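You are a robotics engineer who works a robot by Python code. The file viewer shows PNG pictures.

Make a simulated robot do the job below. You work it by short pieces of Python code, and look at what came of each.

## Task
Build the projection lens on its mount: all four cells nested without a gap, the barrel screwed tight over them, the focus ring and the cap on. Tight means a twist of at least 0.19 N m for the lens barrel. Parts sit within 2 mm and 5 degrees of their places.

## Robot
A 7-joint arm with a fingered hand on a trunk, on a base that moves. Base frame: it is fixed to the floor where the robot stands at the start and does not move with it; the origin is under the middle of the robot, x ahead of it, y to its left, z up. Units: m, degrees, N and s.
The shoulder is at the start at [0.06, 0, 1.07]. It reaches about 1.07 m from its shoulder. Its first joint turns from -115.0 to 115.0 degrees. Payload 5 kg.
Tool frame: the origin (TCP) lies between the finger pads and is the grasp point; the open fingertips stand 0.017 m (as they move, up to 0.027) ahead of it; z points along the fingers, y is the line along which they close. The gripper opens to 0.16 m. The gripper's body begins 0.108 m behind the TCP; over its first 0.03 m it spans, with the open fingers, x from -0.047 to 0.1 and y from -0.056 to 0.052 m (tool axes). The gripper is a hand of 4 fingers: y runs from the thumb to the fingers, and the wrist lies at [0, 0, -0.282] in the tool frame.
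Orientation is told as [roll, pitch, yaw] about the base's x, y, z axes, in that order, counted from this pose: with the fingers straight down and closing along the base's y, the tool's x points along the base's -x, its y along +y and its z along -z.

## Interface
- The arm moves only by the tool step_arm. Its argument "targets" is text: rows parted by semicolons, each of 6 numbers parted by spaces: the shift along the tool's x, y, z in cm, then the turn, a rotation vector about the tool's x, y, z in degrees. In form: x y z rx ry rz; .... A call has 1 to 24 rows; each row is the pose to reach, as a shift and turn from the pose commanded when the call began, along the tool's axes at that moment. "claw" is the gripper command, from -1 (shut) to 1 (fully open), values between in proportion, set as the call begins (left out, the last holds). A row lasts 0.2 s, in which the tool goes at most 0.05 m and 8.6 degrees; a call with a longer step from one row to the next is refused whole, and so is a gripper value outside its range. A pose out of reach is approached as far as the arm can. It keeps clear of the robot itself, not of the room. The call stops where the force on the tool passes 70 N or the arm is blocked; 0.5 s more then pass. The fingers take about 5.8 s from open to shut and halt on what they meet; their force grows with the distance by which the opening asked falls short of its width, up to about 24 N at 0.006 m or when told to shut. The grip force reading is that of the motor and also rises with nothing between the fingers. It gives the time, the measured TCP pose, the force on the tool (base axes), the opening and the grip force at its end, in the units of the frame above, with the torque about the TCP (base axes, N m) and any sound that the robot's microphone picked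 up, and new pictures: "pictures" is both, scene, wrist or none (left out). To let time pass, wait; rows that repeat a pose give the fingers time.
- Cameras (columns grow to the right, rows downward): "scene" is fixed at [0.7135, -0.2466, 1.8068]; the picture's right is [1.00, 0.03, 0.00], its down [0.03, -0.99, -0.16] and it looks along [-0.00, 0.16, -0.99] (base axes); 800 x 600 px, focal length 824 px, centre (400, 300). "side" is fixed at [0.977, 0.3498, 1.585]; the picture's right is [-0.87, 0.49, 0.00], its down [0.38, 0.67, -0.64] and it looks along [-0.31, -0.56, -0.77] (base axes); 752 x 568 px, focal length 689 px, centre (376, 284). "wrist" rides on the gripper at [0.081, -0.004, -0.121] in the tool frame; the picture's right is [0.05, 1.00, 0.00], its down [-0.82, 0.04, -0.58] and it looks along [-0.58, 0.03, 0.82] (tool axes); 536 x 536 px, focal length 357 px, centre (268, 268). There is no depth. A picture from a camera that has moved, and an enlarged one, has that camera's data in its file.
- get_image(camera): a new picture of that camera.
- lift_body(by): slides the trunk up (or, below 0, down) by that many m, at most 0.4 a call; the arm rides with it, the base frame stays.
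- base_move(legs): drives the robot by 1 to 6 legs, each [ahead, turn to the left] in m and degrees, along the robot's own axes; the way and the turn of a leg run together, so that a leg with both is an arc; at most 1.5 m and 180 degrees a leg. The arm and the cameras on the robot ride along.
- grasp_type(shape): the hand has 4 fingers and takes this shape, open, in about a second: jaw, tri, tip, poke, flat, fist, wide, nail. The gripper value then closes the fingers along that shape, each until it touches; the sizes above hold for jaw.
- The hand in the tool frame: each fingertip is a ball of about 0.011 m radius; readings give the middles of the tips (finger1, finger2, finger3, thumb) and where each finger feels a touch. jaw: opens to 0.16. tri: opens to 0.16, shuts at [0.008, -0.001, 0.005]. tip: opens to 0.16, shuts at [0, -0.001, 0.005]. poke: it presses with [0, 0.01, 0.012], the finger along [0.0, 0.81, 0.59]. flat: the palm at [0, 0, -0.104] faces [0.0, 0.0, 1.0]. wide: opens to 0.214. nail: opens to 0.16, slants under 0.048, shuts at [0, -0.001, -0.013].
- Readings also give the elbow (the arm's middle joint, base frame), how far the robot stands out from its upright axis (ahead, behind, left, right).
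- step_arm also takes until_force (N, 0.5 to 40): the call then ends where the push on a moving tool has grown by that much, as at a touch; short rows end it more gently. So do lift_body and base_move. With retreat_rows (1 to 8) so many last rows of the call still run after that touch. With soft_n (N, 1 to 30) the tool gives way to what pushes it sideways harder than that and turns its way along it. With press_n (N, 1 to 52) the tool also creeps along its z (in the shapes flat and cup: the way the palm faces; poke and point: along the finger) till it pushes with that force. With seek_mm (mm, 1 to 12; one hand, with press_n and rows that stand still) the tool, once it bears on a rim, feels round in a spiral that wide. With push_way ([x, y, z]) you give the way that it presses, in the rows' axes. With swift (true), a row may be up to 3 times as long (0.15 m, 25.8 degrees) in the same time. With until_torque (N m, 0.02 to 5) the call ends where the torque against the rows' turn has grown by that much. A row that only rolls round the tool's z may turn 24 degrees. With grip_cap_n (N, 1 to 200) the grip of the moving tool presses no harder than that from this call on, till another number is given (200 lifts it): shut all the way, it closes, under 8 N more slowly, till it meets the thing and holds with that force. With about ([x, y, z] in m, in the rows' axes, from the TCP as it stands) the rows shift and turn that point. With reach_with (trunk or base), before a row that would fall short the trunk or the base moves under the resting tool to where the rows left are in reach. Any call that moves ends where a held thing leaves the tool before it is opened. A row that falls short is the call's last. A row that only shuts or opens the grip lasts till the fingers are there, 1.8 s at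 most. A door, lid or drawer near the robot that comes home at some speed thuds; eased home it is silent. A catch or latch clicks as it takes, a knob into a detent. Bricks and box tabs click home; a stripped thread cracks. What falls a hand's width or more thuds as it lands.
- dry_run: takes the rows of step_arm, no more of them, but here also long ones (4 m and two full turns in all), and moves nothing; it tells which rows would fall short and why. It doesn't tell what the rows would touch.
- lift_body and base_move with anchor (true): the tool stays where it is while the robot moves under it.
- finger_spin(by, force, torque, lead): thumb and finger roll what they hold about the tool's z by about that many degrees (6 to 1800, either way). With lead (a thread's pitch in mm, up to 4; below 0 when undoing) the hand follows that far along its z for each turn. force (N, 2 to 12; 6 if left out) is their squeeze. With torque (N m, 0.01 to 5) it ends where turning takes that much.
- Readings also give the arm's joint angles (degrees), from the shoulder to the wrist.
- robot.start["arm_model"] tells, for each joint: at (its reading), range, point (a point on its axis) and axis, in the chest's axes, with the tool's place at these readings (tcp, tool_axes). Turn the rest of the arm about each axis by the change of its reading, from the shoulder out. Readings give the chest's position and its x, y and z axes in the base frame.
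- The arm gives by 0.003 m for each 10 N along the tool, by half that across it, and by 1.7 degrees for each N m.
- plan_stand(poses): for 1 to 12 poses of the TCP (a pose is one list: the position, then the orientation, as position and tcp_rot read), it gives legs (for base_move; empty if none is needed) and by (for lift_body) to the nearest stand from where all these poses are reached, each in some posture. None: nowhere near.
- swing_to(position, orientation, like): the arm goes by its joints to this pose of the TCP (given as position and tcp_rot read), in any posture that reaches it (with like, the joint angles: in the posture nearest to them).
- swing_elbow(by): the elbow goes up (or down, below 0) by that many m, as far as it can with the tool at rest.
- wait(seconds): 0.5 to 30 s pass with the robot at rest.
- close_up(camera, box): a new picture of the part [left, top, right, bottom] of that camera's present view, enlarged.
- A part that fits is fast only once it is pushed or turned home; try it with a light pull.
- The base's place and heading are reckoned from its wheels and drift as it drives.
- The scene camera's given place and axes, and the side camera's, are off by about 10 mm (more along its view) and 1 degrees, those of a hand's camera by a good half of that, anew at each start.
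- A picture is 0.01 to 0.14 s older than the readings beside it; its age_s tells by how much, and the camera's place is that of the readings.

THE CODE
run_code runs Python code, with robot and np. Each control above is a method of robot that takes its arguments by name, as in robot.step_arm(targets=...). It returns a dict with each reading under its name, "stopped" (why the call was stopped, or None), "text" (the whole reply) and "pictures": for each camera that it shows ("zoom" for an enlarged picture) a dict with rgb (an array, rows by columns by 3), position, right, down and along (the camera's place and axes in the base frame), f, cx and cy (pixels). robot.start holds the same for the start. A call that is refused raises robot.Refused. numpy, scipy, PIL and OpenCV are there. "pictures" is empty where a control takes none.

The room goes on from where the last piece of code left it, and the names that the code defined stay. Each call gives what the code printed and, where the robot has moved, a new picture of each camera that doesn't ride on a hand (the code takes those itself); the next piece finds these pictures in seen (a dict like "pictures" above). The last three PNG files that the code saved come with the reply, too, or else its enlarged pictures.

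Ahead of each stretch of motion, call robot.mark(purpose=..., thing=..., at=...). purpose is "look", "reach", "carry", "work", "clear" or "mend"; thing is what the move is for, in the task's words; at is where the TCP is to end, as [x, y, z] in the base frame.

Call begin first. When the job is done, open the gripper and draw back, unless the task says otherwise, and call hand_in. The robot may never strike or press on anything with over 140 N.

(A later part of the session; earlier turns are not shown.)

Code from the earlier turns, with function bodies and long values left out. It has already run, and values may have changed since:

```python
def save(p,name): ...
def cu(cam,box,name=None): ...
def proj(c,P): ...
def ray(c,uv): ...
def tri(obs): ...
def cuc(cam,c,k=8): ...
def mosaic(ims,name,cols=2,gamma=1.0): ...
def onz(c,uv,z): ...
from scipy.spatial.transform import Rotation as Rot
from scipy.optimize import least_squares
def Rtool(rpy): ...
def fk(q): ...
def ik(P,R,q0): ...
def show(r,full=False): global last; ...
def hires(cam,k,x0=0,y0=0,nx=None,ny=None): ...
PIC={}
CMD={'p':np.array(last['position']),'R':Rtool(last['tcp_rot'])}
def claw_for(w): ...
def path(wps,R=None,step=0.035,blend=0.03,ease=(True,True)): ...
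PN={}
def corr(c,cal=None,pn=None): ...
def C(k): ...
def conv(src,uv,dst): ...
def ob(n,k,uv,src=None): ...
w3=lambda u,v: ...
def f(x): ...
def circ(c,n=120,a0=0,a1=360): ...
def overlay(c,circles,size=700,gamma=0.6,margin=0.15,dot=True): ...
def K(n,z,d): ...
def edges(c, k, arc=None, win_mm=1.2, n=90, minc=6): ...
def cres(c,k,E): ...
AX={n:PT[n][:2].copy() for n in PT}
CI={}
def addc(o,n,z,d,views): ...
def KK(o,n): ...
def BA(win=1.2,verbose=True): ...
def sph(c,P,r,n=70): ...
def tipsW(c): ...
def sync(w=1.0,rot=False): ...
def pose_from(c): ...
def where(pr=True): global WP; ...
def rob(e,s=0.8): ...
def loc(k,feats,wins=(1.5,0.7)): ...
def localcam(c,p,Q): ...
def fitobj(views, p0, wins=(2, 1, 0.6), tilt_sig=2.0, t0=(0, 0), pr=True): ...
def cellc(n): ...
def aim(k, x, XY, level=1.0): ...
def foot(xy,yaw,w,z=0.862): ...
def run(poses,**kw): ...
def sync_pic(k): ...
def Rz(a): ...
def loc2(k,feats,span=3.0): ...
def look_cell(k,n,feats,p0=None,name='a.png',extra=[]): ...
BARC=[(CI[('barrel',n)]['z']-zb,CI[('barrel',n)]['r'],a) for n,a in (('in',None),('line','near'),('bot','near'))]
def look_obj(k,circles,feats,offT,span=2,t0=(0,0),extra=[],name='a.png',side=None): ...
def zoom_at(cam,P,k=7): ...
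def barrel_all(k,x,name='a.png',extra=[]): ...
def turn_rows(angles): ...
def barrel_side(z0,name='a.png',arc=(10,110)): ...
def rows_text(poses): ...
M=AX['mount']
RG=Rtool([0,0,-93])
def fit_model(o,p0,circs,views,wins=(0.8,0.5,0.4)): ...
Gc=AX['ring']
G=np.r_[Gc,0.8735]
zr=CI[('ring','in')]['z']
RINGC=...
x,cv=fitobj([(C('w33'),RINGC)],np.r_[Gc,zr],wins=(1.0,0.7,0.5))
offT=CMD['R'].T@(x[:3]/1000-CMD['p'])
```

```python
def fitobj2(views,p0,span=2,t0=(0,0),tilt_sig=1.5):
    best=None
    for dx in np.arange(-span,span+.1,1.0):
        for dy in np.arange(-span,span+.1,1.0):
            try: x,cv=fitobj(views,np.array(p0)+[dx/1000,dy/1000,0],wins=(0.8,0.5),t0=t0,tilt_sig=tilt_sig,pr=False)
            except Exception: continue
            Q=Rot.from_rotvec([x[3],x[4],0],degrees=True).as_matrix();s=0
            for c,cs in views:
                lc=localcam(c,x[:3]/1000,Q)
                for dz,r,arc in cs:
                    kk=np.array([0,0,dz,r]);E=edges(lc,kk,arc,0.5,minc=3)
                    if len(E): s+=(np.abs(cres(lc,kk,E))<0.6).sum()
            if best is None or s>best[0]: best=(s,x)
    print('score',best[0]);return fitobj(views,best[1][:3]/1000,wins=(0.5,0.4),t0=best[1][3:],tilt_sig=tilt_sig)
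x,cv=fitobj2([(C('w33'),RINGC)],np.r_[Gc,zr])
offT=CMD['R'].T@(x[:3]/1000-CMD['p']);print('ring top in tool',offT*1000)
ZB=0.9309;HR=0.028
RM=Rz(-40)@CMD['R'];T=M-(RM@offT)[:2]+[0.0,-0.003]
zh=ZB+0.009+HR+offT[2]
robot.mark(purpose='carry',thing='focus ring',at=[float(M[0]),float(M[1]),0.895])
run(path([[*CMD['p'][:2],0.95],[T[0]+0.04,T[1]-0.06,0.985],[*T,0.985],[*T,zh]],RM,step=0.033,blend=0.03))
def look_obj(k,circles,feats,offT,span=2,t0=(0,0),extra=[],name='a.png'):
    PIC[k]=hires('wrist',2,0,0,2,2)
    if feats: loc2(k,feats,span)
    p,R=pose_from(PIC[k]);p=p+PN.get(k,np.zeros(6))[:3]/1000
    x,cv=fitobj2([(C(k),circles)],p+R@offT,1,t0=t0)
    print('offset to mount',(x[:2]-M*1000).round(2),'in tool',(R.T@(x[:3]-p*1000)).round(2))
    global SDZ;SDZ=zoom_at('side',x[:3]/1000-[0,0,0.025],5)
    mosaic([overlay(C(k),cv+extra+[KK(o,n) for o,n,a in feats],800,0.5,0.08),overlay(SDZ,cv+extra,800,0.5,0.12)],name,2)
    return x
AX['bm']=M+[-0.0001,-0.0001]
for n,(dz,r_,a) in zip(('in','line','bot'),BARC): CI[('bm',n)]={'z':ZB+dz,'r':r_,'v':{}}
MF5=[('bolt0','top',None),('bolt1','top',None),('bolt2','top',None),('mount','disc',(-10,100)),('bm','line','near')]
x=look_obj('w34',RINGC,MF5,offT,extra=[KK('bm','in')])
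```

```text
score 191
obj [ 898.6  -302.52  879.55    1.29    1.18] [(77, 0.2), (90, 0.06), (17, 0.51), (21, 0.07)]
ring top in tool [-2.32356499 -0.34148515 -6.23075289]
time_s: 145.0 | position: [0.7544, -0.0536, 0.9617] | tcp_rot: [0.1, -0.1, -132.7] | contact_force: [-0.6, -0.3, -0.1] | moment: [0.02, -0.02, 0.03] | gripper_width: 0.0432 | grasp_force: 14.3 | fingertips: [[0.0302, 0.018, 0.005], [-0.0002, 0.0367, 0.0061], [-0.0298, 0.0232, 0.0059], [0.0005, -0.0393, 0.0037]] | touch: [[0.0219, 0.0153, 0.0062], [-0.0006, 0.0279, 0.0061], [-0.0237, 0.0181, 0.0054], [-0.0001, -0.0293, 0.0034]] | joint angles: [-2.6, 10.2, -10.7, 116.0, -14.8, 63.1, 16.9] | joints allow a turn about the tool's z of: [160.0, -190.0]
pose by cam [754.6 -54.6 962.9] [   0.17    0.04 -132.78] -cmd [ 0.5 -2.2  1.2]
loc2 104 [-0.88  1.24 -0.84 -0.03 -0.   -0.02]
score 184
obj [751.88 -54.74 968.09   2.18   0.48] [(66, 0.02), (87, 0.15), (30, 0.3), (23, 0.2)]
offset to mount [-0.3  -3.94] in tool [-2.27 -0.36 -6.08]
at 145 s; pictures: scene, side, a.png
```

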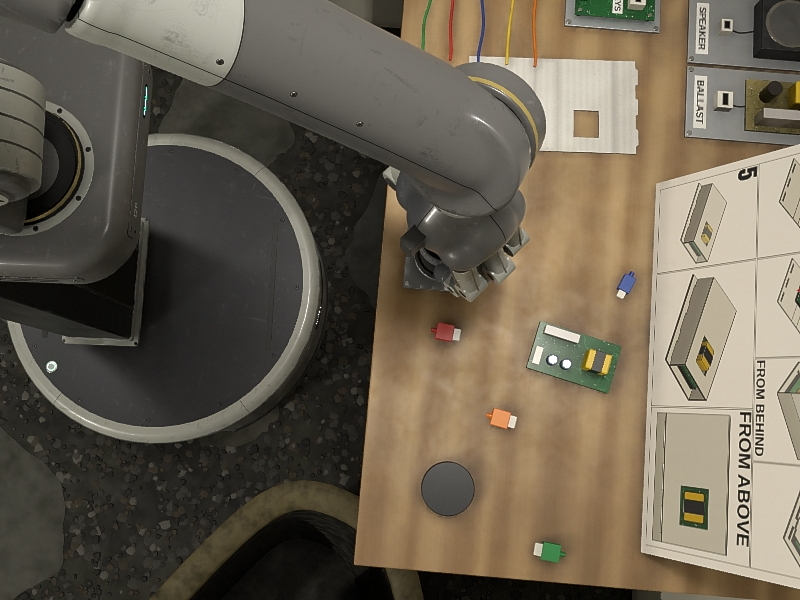

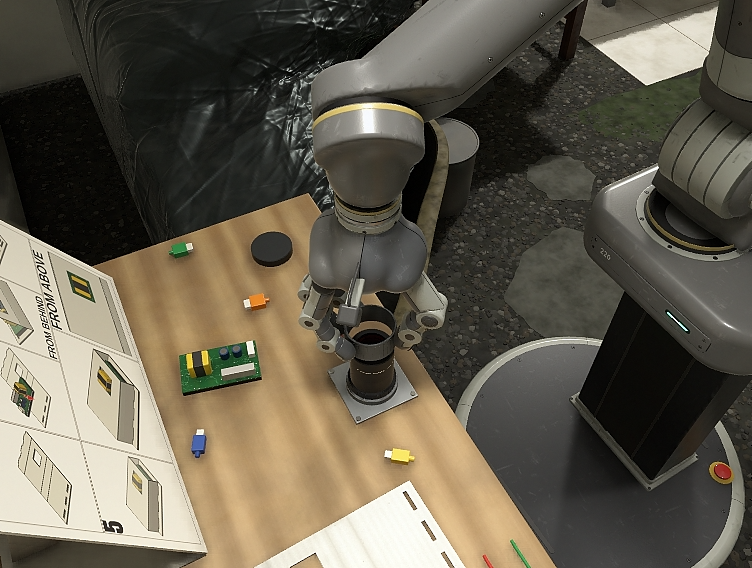

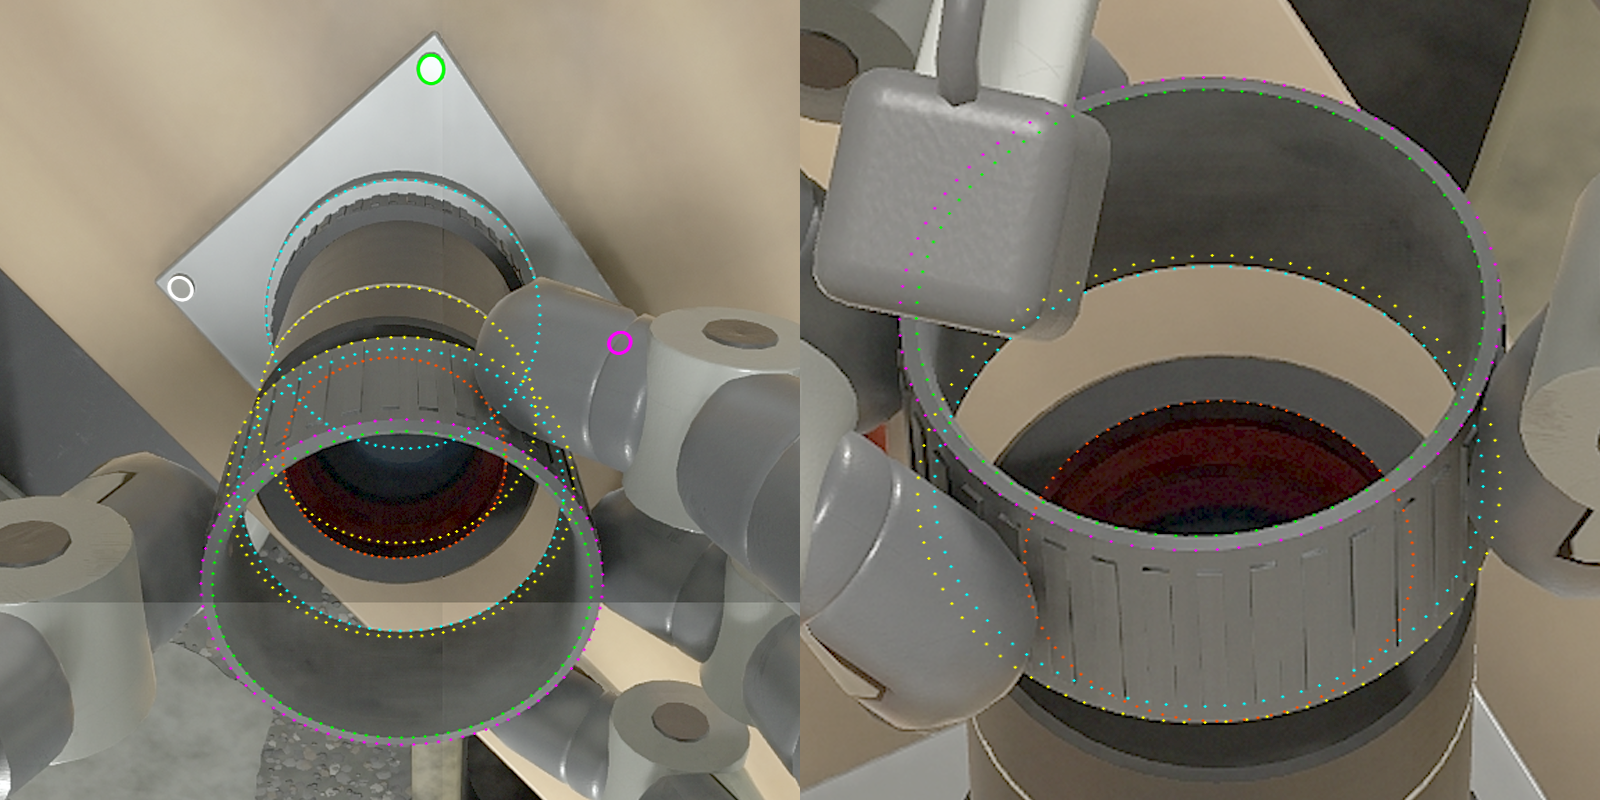

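```python
x,_=fitobj([(C('w34'),RINGC),(SDZ,RINGC)],x[:3]/1000,wins=(0.5,0.4),t0=x[3:])
sync_pic('w34')
g=aim('w34',x,AX['bm']+[0,-0.0004],0.9)
run([g(ZB+HR+d/1000) for d in (6.5,3.5,1.5)])
MF5=[('bolt0','top',None),('bolt1','top',None),('mount','disc',(-10,100)),('bm','line','near'),('bm','in','far')]
x=look_obj('w35',RINGC,MF5,offT)
x,_=fitobj([(C('w35'),RINGC),(SDZ,RINGC)],x[:3]/1000,wins=(0.5,0.4),t0=x[3:]);print(x[:2]-AX['bm']*1000)
```

```text
obj [751.85 -54.74 968.09   2.14   0.48] [(66, 0.22), (87, 0.15), (29, 0.21), (23, 0.43), (70, 0.33), (77, 0.21), (27, 0.51), (26, 0.23)]
time_s: 145.7 | position: [0.7539, -0.0496, 0.9562] | tcp_rot: [2.0, -1.3, -132.8] | contact_force: [-0.3, -0.1, -0.1] | moment: [-0.02, -0.04, -0.01] | gripper_width: 0.0432 | grasp_force: 14.1 | fingertips: [[0.0302, 0.018, 0.005], [-0.0002, 0.0367, 0.0061], [-0.0298, 0.0232, 0.0059], [0.0005, -0.0393, 0.0037]] | touch: [[0.0221, 0.0149, 0.006], [0.0004, 0.028, 0.0065], [-0.0238, 0.0188, 0.0057], [0.0, -0.0304, 0.0039]] | joint angles: [-4.2, 10.3, -10.4, 117.2, -16.7, 60.6, 21.1] | joints allow a turn about the tool's z of: [160.0, -200.0]
pose by cam [754.8 -49.4 954.6] [   2.14   -1.18 -132.84] -cmd [0.8 0.7 0.3]
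loc2 97 [-0.62  0.01  0.12 -0.   -0.01 -0.01]
score 182
obj [752.29 -50.6  960.86  -0.09  -0.13] [(64, 0.02), (89, 0.22), (30, 0.37), (20, 0.22)]
offset to mount [0.1 0.2] in tool [-2.28 -0.38 -6.07]
obj [752.31 -50.63 960.95   0.02  -0.14] [(67, 0.26), (89, 0.26), (30, 0.3), (20, 0.21), (61, 0.47), (72, 0.2), (19, 0.74), (25, 0.0)]
[0.2213509  0.27208926]
at 146 s; pictures: scene, side, a.png
```

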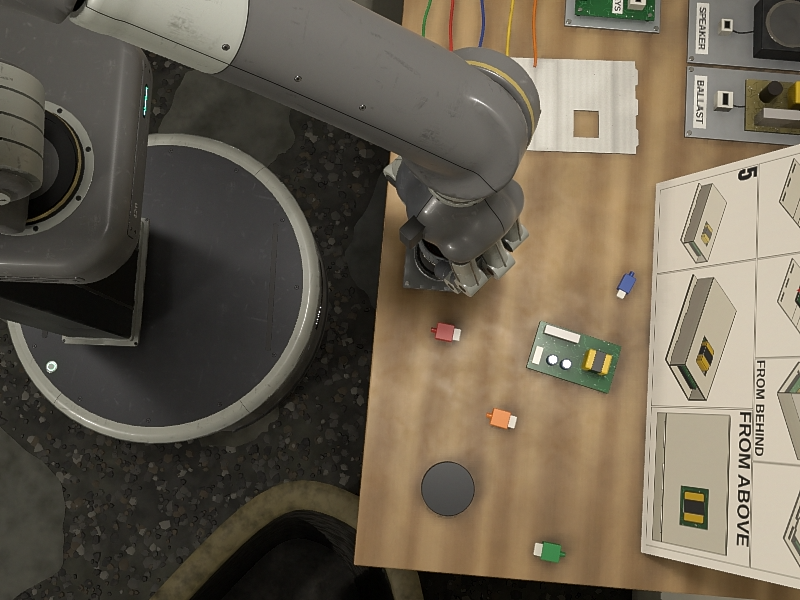

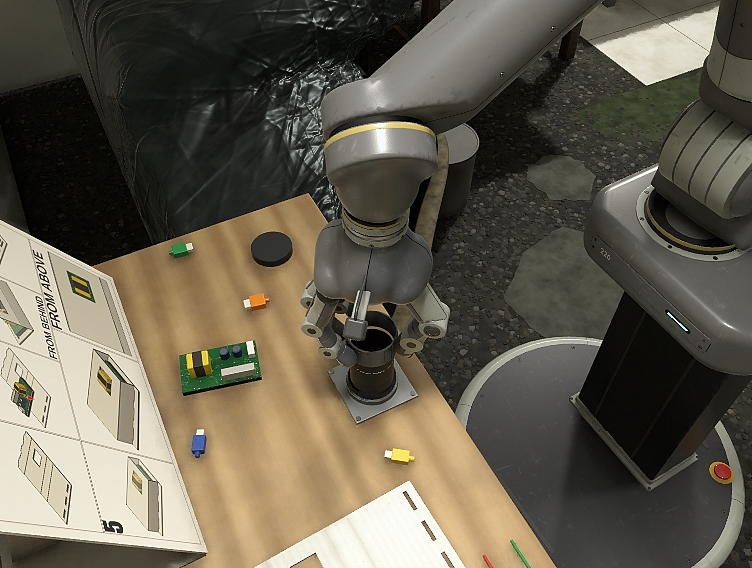

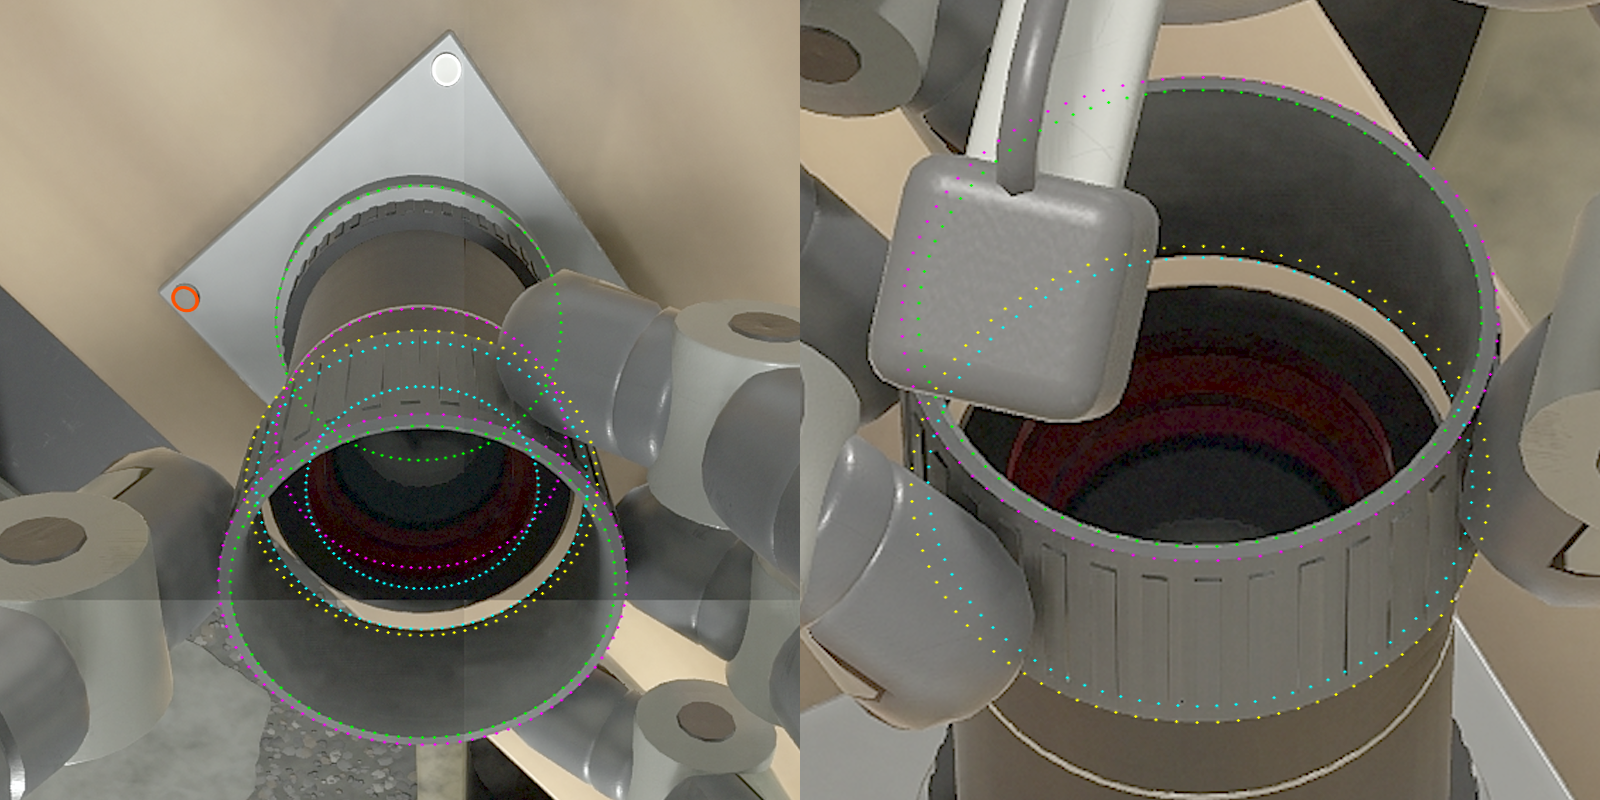

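```python
sync_pic('w35');P0=CMD['p'].copy();Rb=CMD['R'].copy()
zs=[931,929,926.5,923,918.5,913.5,908.5,903.5,898.5,893.5,888.5,883.5,879.5,876.5,874,872,870.5,869,867.5,866,864.5]
run([(P0+np.array([-0.2,-0.3,z-932.9])/1000,Rb) for z in zs],until_force=8)
MF6=[('bolt0','top',None),('bolt1','top',None),('bm','line','near'),('bm','in',None)]
x=look_obj('w36',[(RINGC[0][0],RINGC[0][1],'near'),(RINGC[1][0],RINGC[1][1],'near'),RINGC[3]],MF6,offT)
```

```text
time_s: 150.1 | position: [0.7559, -0.0501, 0.8931] | tcp_rot: [1.9, -1.1, -132.9] | contact_force: [-0.1, 0.0, 2.1] | moment: [0.06, 0.04, -0.01] | gripper_width: 0.0443 | grasp_force: 13.7 | fingertips: [[0.0302, 0.018, 0.005], [-0.0002, 0.0367, 0.0061], [-0.0298, 0.0232, 0.0059], [0.0005, -0.0393, 0.0037]] | touch: [[0.0218, 0.0142, 0.0056], [-0.0007, 0.0277, 0.0055], [-0.0246, 0.0173, 0.0048], [0.0004, -0.0304, 0.0032]] | joint angles: [-3.4, 16.1, -10.0, 120.3, -12.1, 50.1, 23.1] | joints allow a turn about the tool's z of: [270.0, -230.0] | stopped in row 19: the force on the tool changed by as much as was asked; the commanded pose now lies on the row's line, as far along as the tool got
pose by cam [755.6 -51.1 893.9] [   1.94   -1.14 -132.91] -cmd [ 1.6 -1.4  7.6]
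loc2 120 [-0.73  0.84 -0.67 -0.02 -0.03  0.01]
score 78
obj [752.7  -51.21 899.71  -0.17  -0.03] [(32, 0.22), (30, 0.26), (22, 0.24)]
offset to mount [ 0.52 -0.41] in tool [-2.27 -0.72 -6.42]
at 150 s; pictures: scene, side, a.png
```

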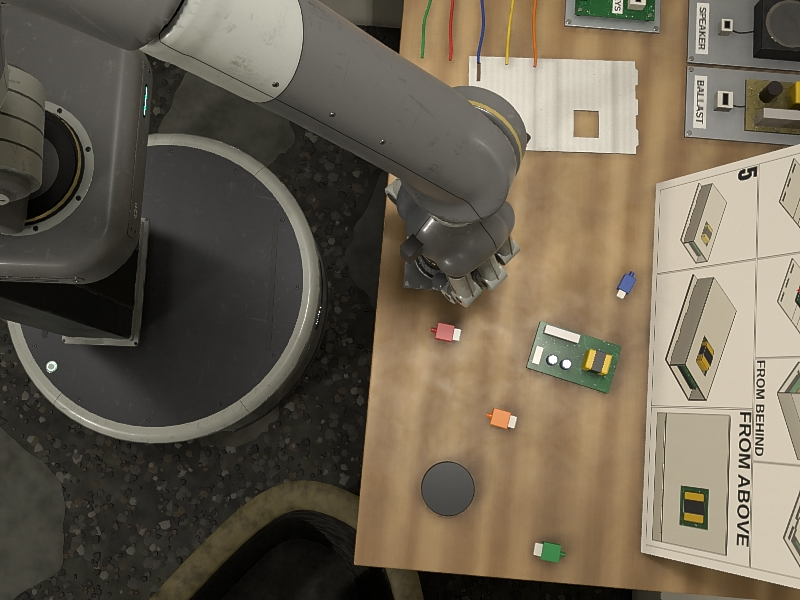

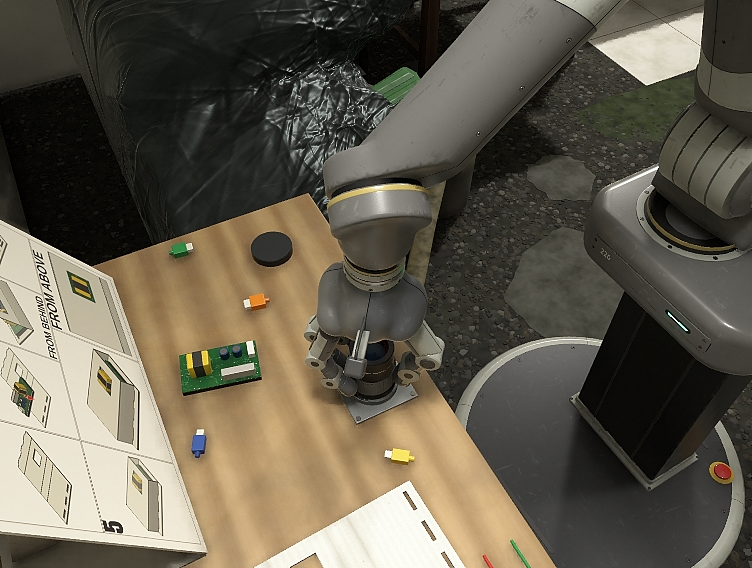

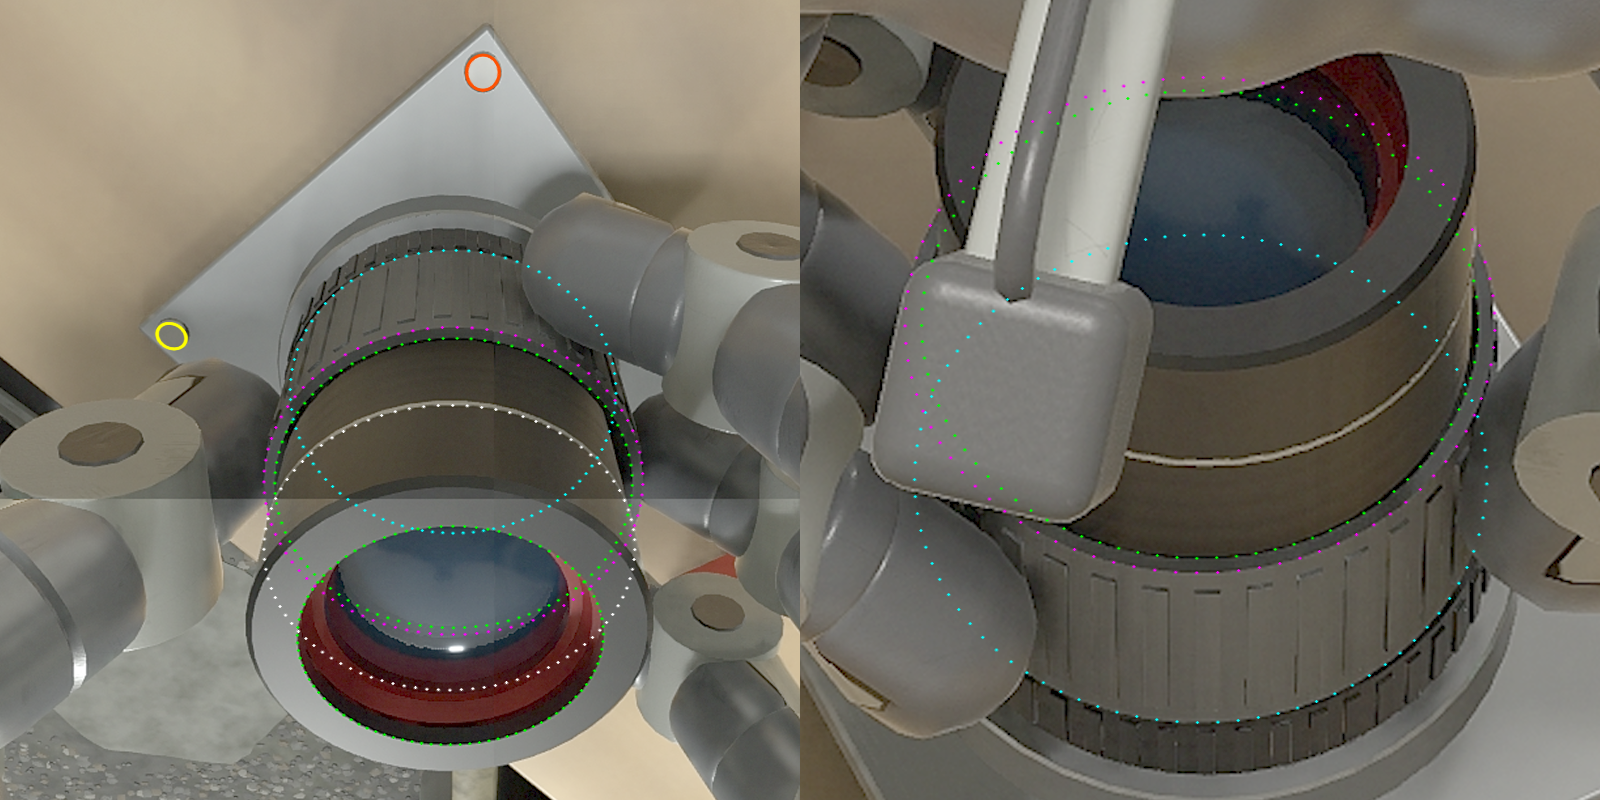

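```python
XRING=x.copy()
fit_model('b0',AX['barrel'],{'in':(0.9193,38.7),'fo':(0.8603,57.8),'fi':(0.8603,51.8),'bot':(0.8504,58)},
  {'sd':{'in':'near','fo':'near','fi':'near','bot':'near'},'w1':{'in':None,'fo':'near','fi':'near','bot':'near'},'w2':{'in':None,'fo':'near','fi':'near'},'w26':{'in':None,'fo':'near','fi':'near','bot':'near'}},wins=(0.6,0.4))
print('flange top on mount',ZB-(CI[('b0','in')]['z']-CI[('b0','fi')]['z']),'ring bottom',XRING[2]/1000-HR)
fit_model('cap',AX['cap'],{'top':(0.8628,56.9),'edge':(0.8618,58.9),'bot':(0.8502,58.8)},
  {'sc':{'top':None,'edge':'far'},'sd':{'top':None,'edge':'near','bot':'near'},'w1':{'top':None,'edge':'near','bot':'near'},'w2':{'top':'near','edge':'near','bot':'near'}},wins=(0.5,0.4,0.3))
mosaic([overlay(C(k),[KK('cap',n) for n in ('top','edge','bot')],600,0.5,0.08) for k in ('sc','sd','w1','w2')],'a.png',2)
```

```text
[ 745.64 -218.78  919.24   19.37  859.95   28.84  860.01   25.89  850.38   29.03] [('sd', 'in', 32, 0.01), ('sd', 'fo', 31, 0.08), ('sd', 'fi', 32, 0.07), ('sd', 'bot', 32, 0.08), ('w1', 'in', 79, 0.26), ('w1', 'fo', 26, 0.04), ('w1', 'fi', 31, 0.04), ('w1', 'bot', 32, 0.01), ('w2', 'in', 89, 0.13), ('w2', 'fo', 27, 0.14), ('w2', 'fi', 32, 0.17), ('w26', 'in', 90, 0.12), ('w26', 'fo', 26, 0.14), ('w26', 'fi', 32, 0.25), ('w26', 'bot', 30, 0.26)]
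flange top on mount 0.871663855010073 ring bottom 0.8717137217692225
[ 768.02 -314.53  862.66   28.44  861.53   29.41  850.19   29.4 ] [('sc', 'top', 90, 0.1), ('sc', 'edge', 29, 0.13), ('sd', 'top', 72, 0.15), ('sd', 'edge', 32, 0.16), ('sd', 'bot', 32, 0.16), ('w1', 'top', 76, 0.18), ('w1', 'edge', 32, 0.13), ('w1', 'bot', 32, 0.11), ('w2', 'top', 26, 0.14), ('w2', 'edge', 31, 0.07), ('w2', 'bot', 32, 0.13)]
at 150 s; pictures: a.png
```

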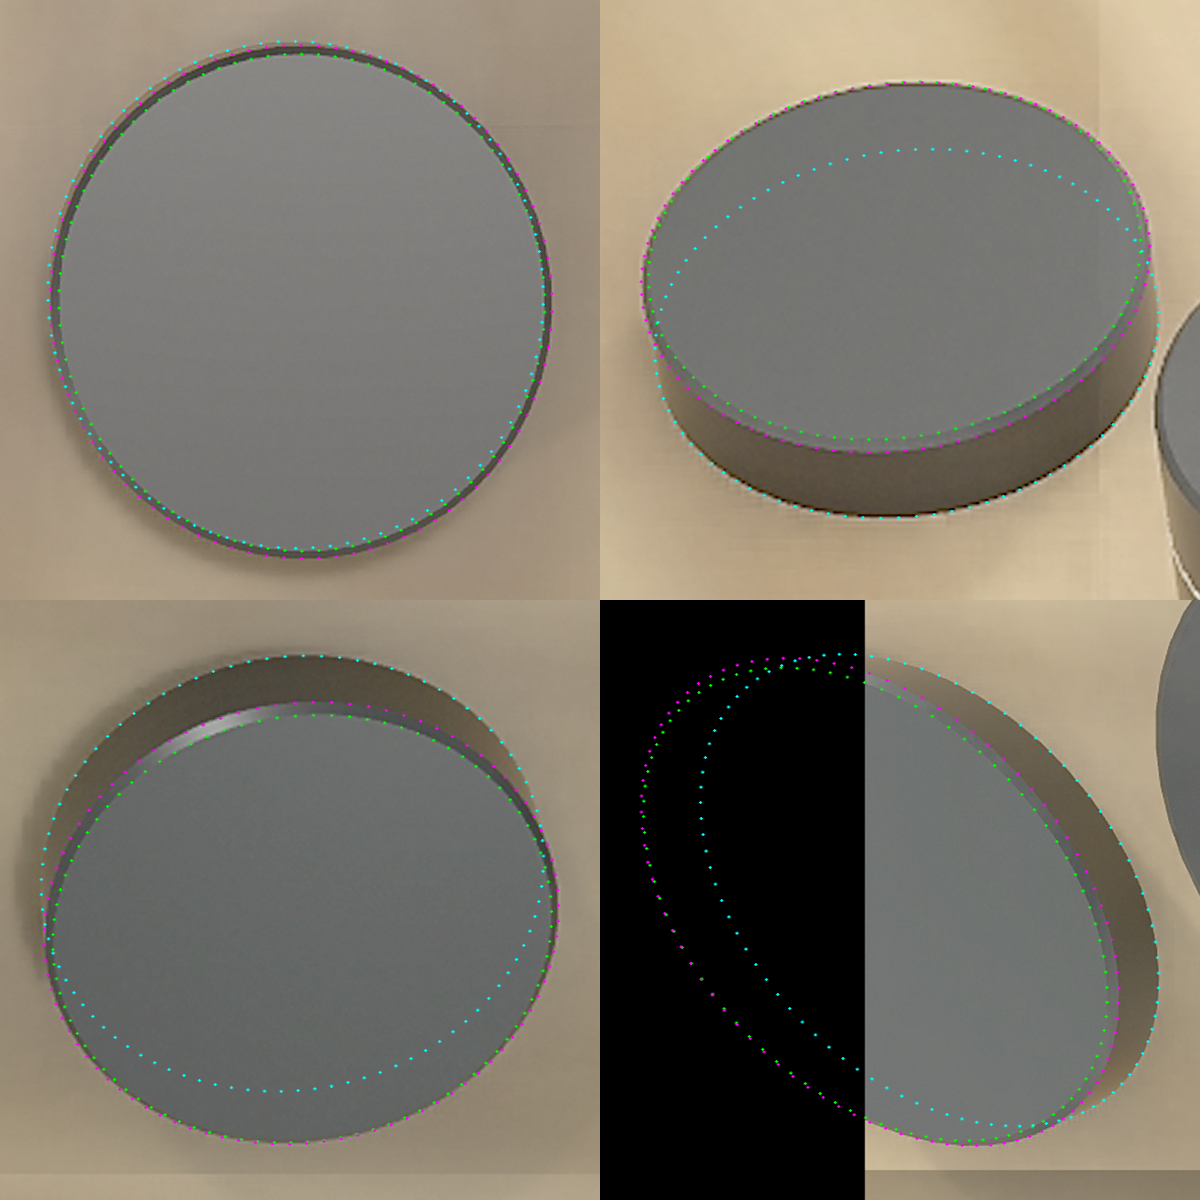

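```python
robot.mark(purpose='clear',thing='focus ring',at=[float(M[0]),float(M[1]),0.97])
run([(CMD['p'],CMD['R'])],claw=claw_for(0.073))
CMD['p'],CMD['R']=where(False);Cc=AX['cap']
robot.mark(purpose='reach',thing='lens cap',at=[float(Cc[0]),float(Cc[1]),0.868])
RC=Rtool([0.4,0,-130])
run(path([[*CMD['p'][:2],0.975],[*Cc,0.955],[*Cc,0.891]],RC,step=0.035,blend=0.022))
PIC['w37']=hires('wrist',2,0,0,2,2)
loc2('w37',[('cap','top',None),('cap','edge','near'),('cap','bot','near')],3)
print(pose_from(PIC['w37'])[0]*1000+PN['w37'][:3],Cc)
mosaic([overlay(C('w37'),[KK('cap',n) for n in ('top','edge','bot')],700,0.6,0.3),zoom_at('side',np.r_[M,0.895],6)],'a.png',2,0.8)
```

```text
time_s: 151.3 | position: [0.754, -0.049, 0.8923] | tcp_rot: [2.0, -1.2, -132.9] | contact_force: [0.5, 0.0, -1.1] | mean force: [0.01, 0.13, 1.06] | moment: [-0.02, 0.0, -0.03] | gripper_width: 0.0734 | grasp_force: 0.1 | fingertips: [[0.0293, 0.0455, 0.0064], [0.0, 0.0469, 0.0054], [-0.0299, 0.0469, 0.006], [0.0002, -0.0491, 0.0039]] | joint angles: [-3.5, 16.2, -10.0, 120.4, -12.2, 49.9, 23.3] | joints allow a turn about the tool's z of: [270.0, -230.0]
pose by cam [756.5 -50.1 894. ] [   1.98   -1.09 -132.82] -cmd [0.9 1.  0. ]
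time_s: 154.6 | position: [0.7646, -0.3148, 0.8904] | tcp_rot: [0.3, -0.1, -130.2] | contact_force: [-0.4, 0.2, -0.7] | moment: [0.03, 0.03, 0.0] | gripper_width: 0.0731 | grasp_force: 0.0 | fingertips: [[0.0302, 0.0463, 0.0066], [0.0, 0.0469, 0.0054], [-0.0299, 0.0469, 0.006], [0.0002, -0.0491, 0.0039]] | joint angles: [22.3, 30.0, -16.2, 100.1, -5.8, 59.8, -18.4] | joints allow a turn about the tool's z of: [290.0, -190.0]
pose by cam [ 765.7 -314.1  890.2] [   0.26   -0.02 -130.2 ] -cmd [-2.3  0.5 -0.8]
loc2 80 [-1.27  0.37 -0.63  0.01 -0.    0.  ]
[ 764.43631456 -313.68902111  889.52430222] [ 0.76802216 -0.31452521]
at 155 s; pictures: scene, side, a.png
```

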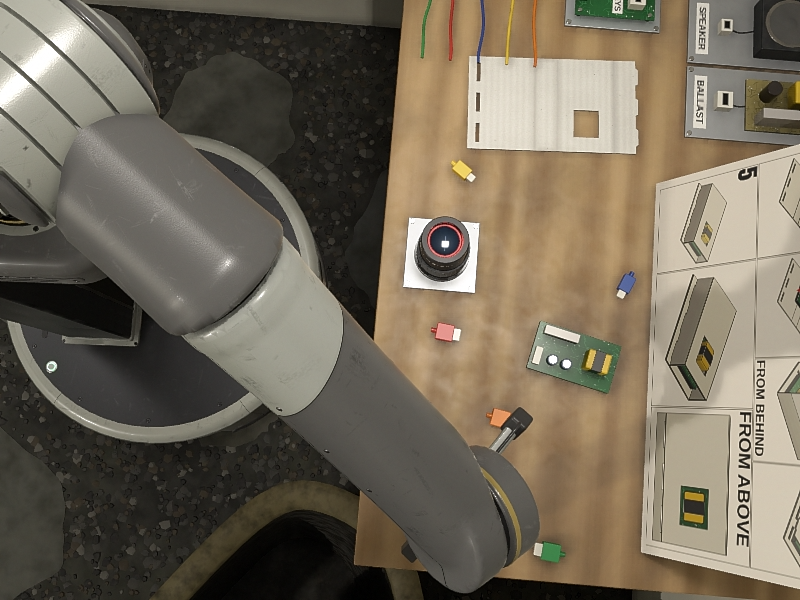

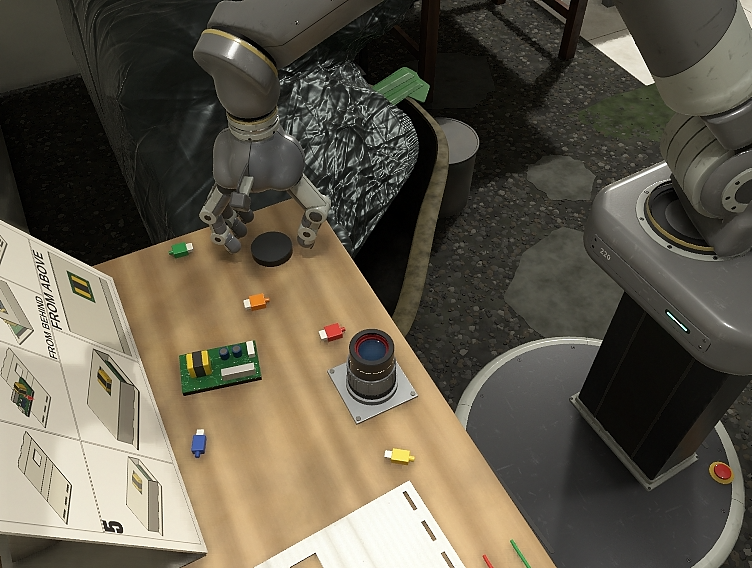

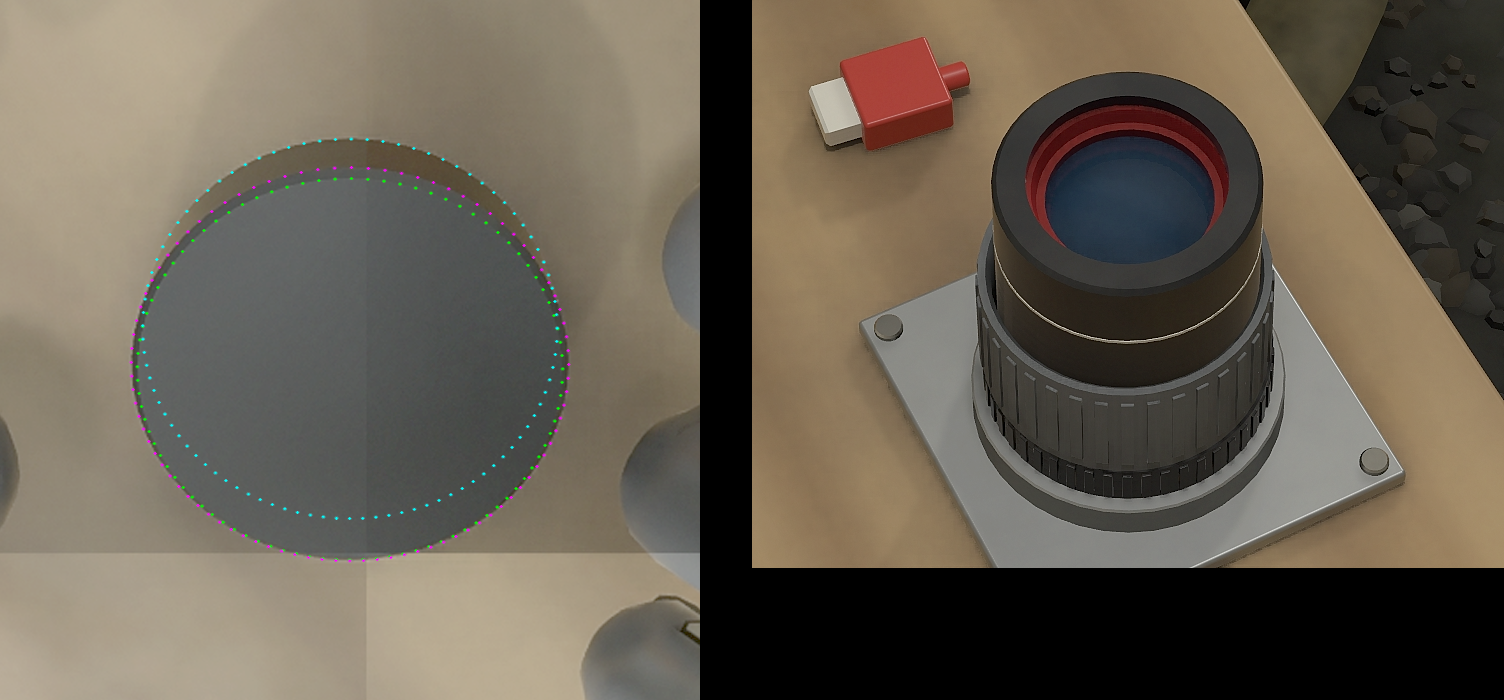

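```python
sync_pic('w37')
G=Cc+[-0.0003,0]
zs=[0.885,0.880,0.875,0.872,0.8705,0.8695,0.8685,0.8675,0.8665,0.8655,0.8645,0.8635]
run([(np.r_[G,z],RC) for z in zs],until_force=4)
PIC['w38']=hires('wrist',2,0,0,2,2)
loc2('w38',[('cap','top',None),('cap','edge','near'),('cap','bot','near')],2)
print(pose_from(PIC['w38'])[0]*1000+PN['w38'][:3],Cc)
mosaic([overlay(C('w38'),[KK('cap',n) for n in ('top','edge','bot')],700,0.6,0.5),zoom_at('side',np.r_[Cc,0.87],6)],'a.png',2,0.8)
```

```text
time_s: 157.4 | position: [0.7696, -0.3143, 0.8689] | tcp_rot: [0.4, -0.1, -129.7] | contact_force: [-0.6, 0.3, 1.1] | moment: [-0.03, -0.07, 0.0] | gripper_width: 0.0732 | grasp_force: 0.0 | fingertips: [[0.0302, 0.0463, 0.0066], [0.0, 0.0469, 0.0054], [-0.0299, 0.0469, 0.006], [0.0001, -0.0491, 0.0042]] | touch: [[0.0313, 0.0475, 0.0194], -, -, -] | joint angles: [22.6, 32.2, -15.6, 100.0, -4.4, 57.1, -18.2] | joints allow a turn about the tool's z of: [280.0, -190.0] | stopped in row 12: the force on the tool changed by as much as was asked; the commanded pose now lies on the row's line, as far along as the tool got
pose by cam [ 771.4 -314.1  867.9] [   0.42   -0.08 -129.67] -cmd [3.7 0.4 4.4]
loc2 83 [-1.83 -0.    0.54 -0.   -0.   -0.  ]
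[ 769.54788539 -314.09880066  868.4867337 ] [ 0.76802216 -0.31452521]
at 157 s; pictures: scene, side, a.png
```

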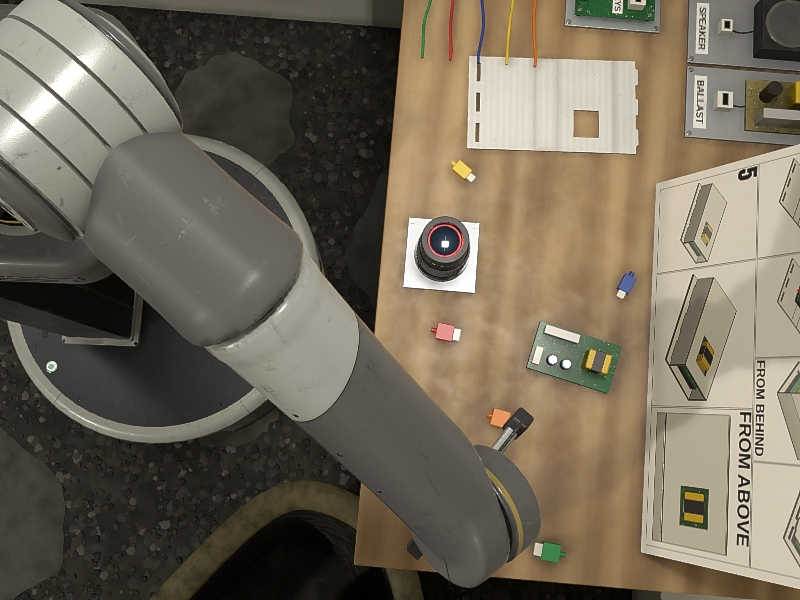

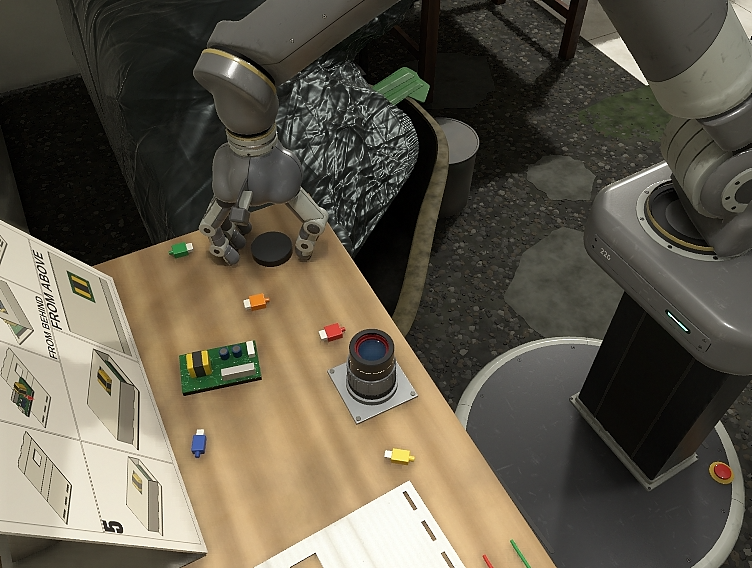

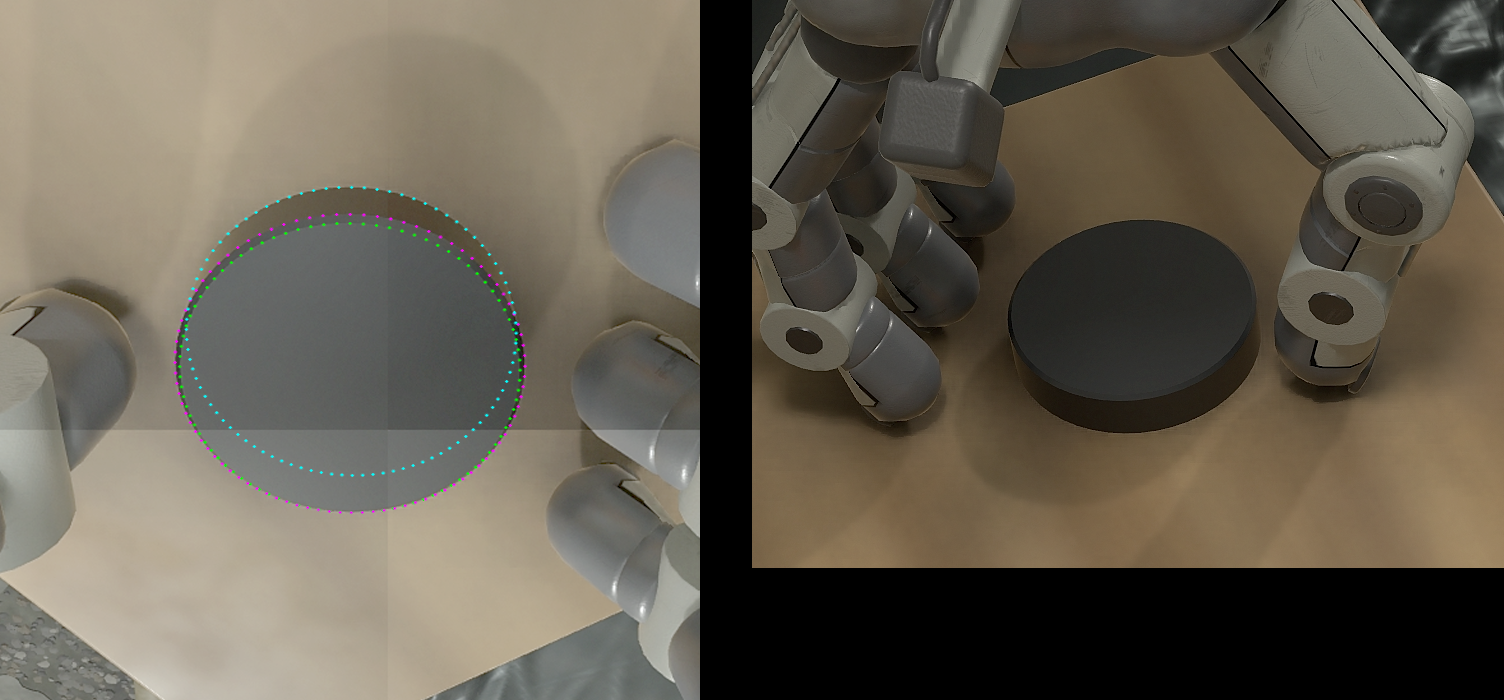

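```python
sync_pic('w38')
P=CMD['p']+[-0.001,-0.0003,-0.0012]
run([(P,CMD['R'])],claw=-1,grip_cap_n=8)
run([(P,CMD['R'])],claw=-1,press_n=4)
zc=CI[('cap','top')]['z']
CAPC=[(CI[('cap',n)]['z']-zc,CI[('cap',n)]['r'],a) for n,a in (('top',None),('edge','near'),('bot','near'))]
PIC['w39']=hires('wrist',2,0,0,2,2);PN['w39']=PN['w38']*0.8
x,cv=fitobj2([(C('w39'),CAPC)],np.r_[Cc,zc])
p,R=pose_from(PIC['w39']);offT=R.T@(x[:3]/1000-p-PN['w39'][:3]/1000);print('cap top in tool',offT*1000)
mosaic([overlay(C('w39'),cv,700,0.6,0.3),zoom_at('side',np.r_[Cc,0.87],6)],'a.png',2,0.8)
```

```text
time_s: 158.1 | position: [0.7677, -0.3158, 0.869] | tcp_rot: [0.4, 0.0, -129.7] | contact_force: [-0.7, 0.0, 2.8] | moment: [0.03, 0.02, 0.0] | gripper_width: 0.063 | grasp_force: 0.0 | fingertips: [[0.0303, 0.042, 0.0056], [-0.0003, 0.0419, 0.0057], [-0.0296, 0.0425, 0.0064], [0.0003, -0.0447, 0.0038]] | touch: [[0.0297, 0.0424, 0.0192], -, [-0.029, 0.0421, 0.0187], [0.0001, -0.0497, 0.0176]] | joint angles: [22.7, 32.1, -15.6, 100.3, -4.3, 57.0, -18.3] | joints allow a turn about the tool's z of: [290.0, -190.0]
pose by cam [ 768.5 -315.   869.3] [   0.21   -0.02 -129.7 ] -cmd [-0.1 -0.6  2.1]
time_s: 158.8 | position: [0.7674, -0.3157, 0.8691] | tcp_rot: [0.3, 0.0, -129.7] | contact_force: [-0.6, 0.2, 4.3] | moment: [0.1, 0.11, 0.02] | gripper_width: 0.0526 | grasp_force: 0.1 | fingertips: [[0.0295, 0.0318, 0.0054], [-0.0003, 0.0376, 0.0052], [-0.0299, 0.0309, 0.0052], [0.0009, -0.0416, 0.0034]] | touch: [-, [0.0004, 0.0345, 0.0136], -, [-0.0001, -0.0449, 0.0167]] | joint angles: [22.7, 32.1, -15.6, 100.2, -4.4, 57.2, -18.4] | joints allow a turn about the tool's z of: [290.0, -190.0]
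pose by cam [ 768.2 -314.9  869.5] [   0.13   -0.04 -129.69] -cmd [-0.3 -0.5  2.2]
score 131
obj [ 765.82 -314.27  863.64    0.04    0.11] [(80, 0.15), (32, 0.15), (31, 0.02)]
cap top in tool [-0.1075059  -1.15876893  6.25584857]
at 159 s; pictures: scene, side, a.png
```

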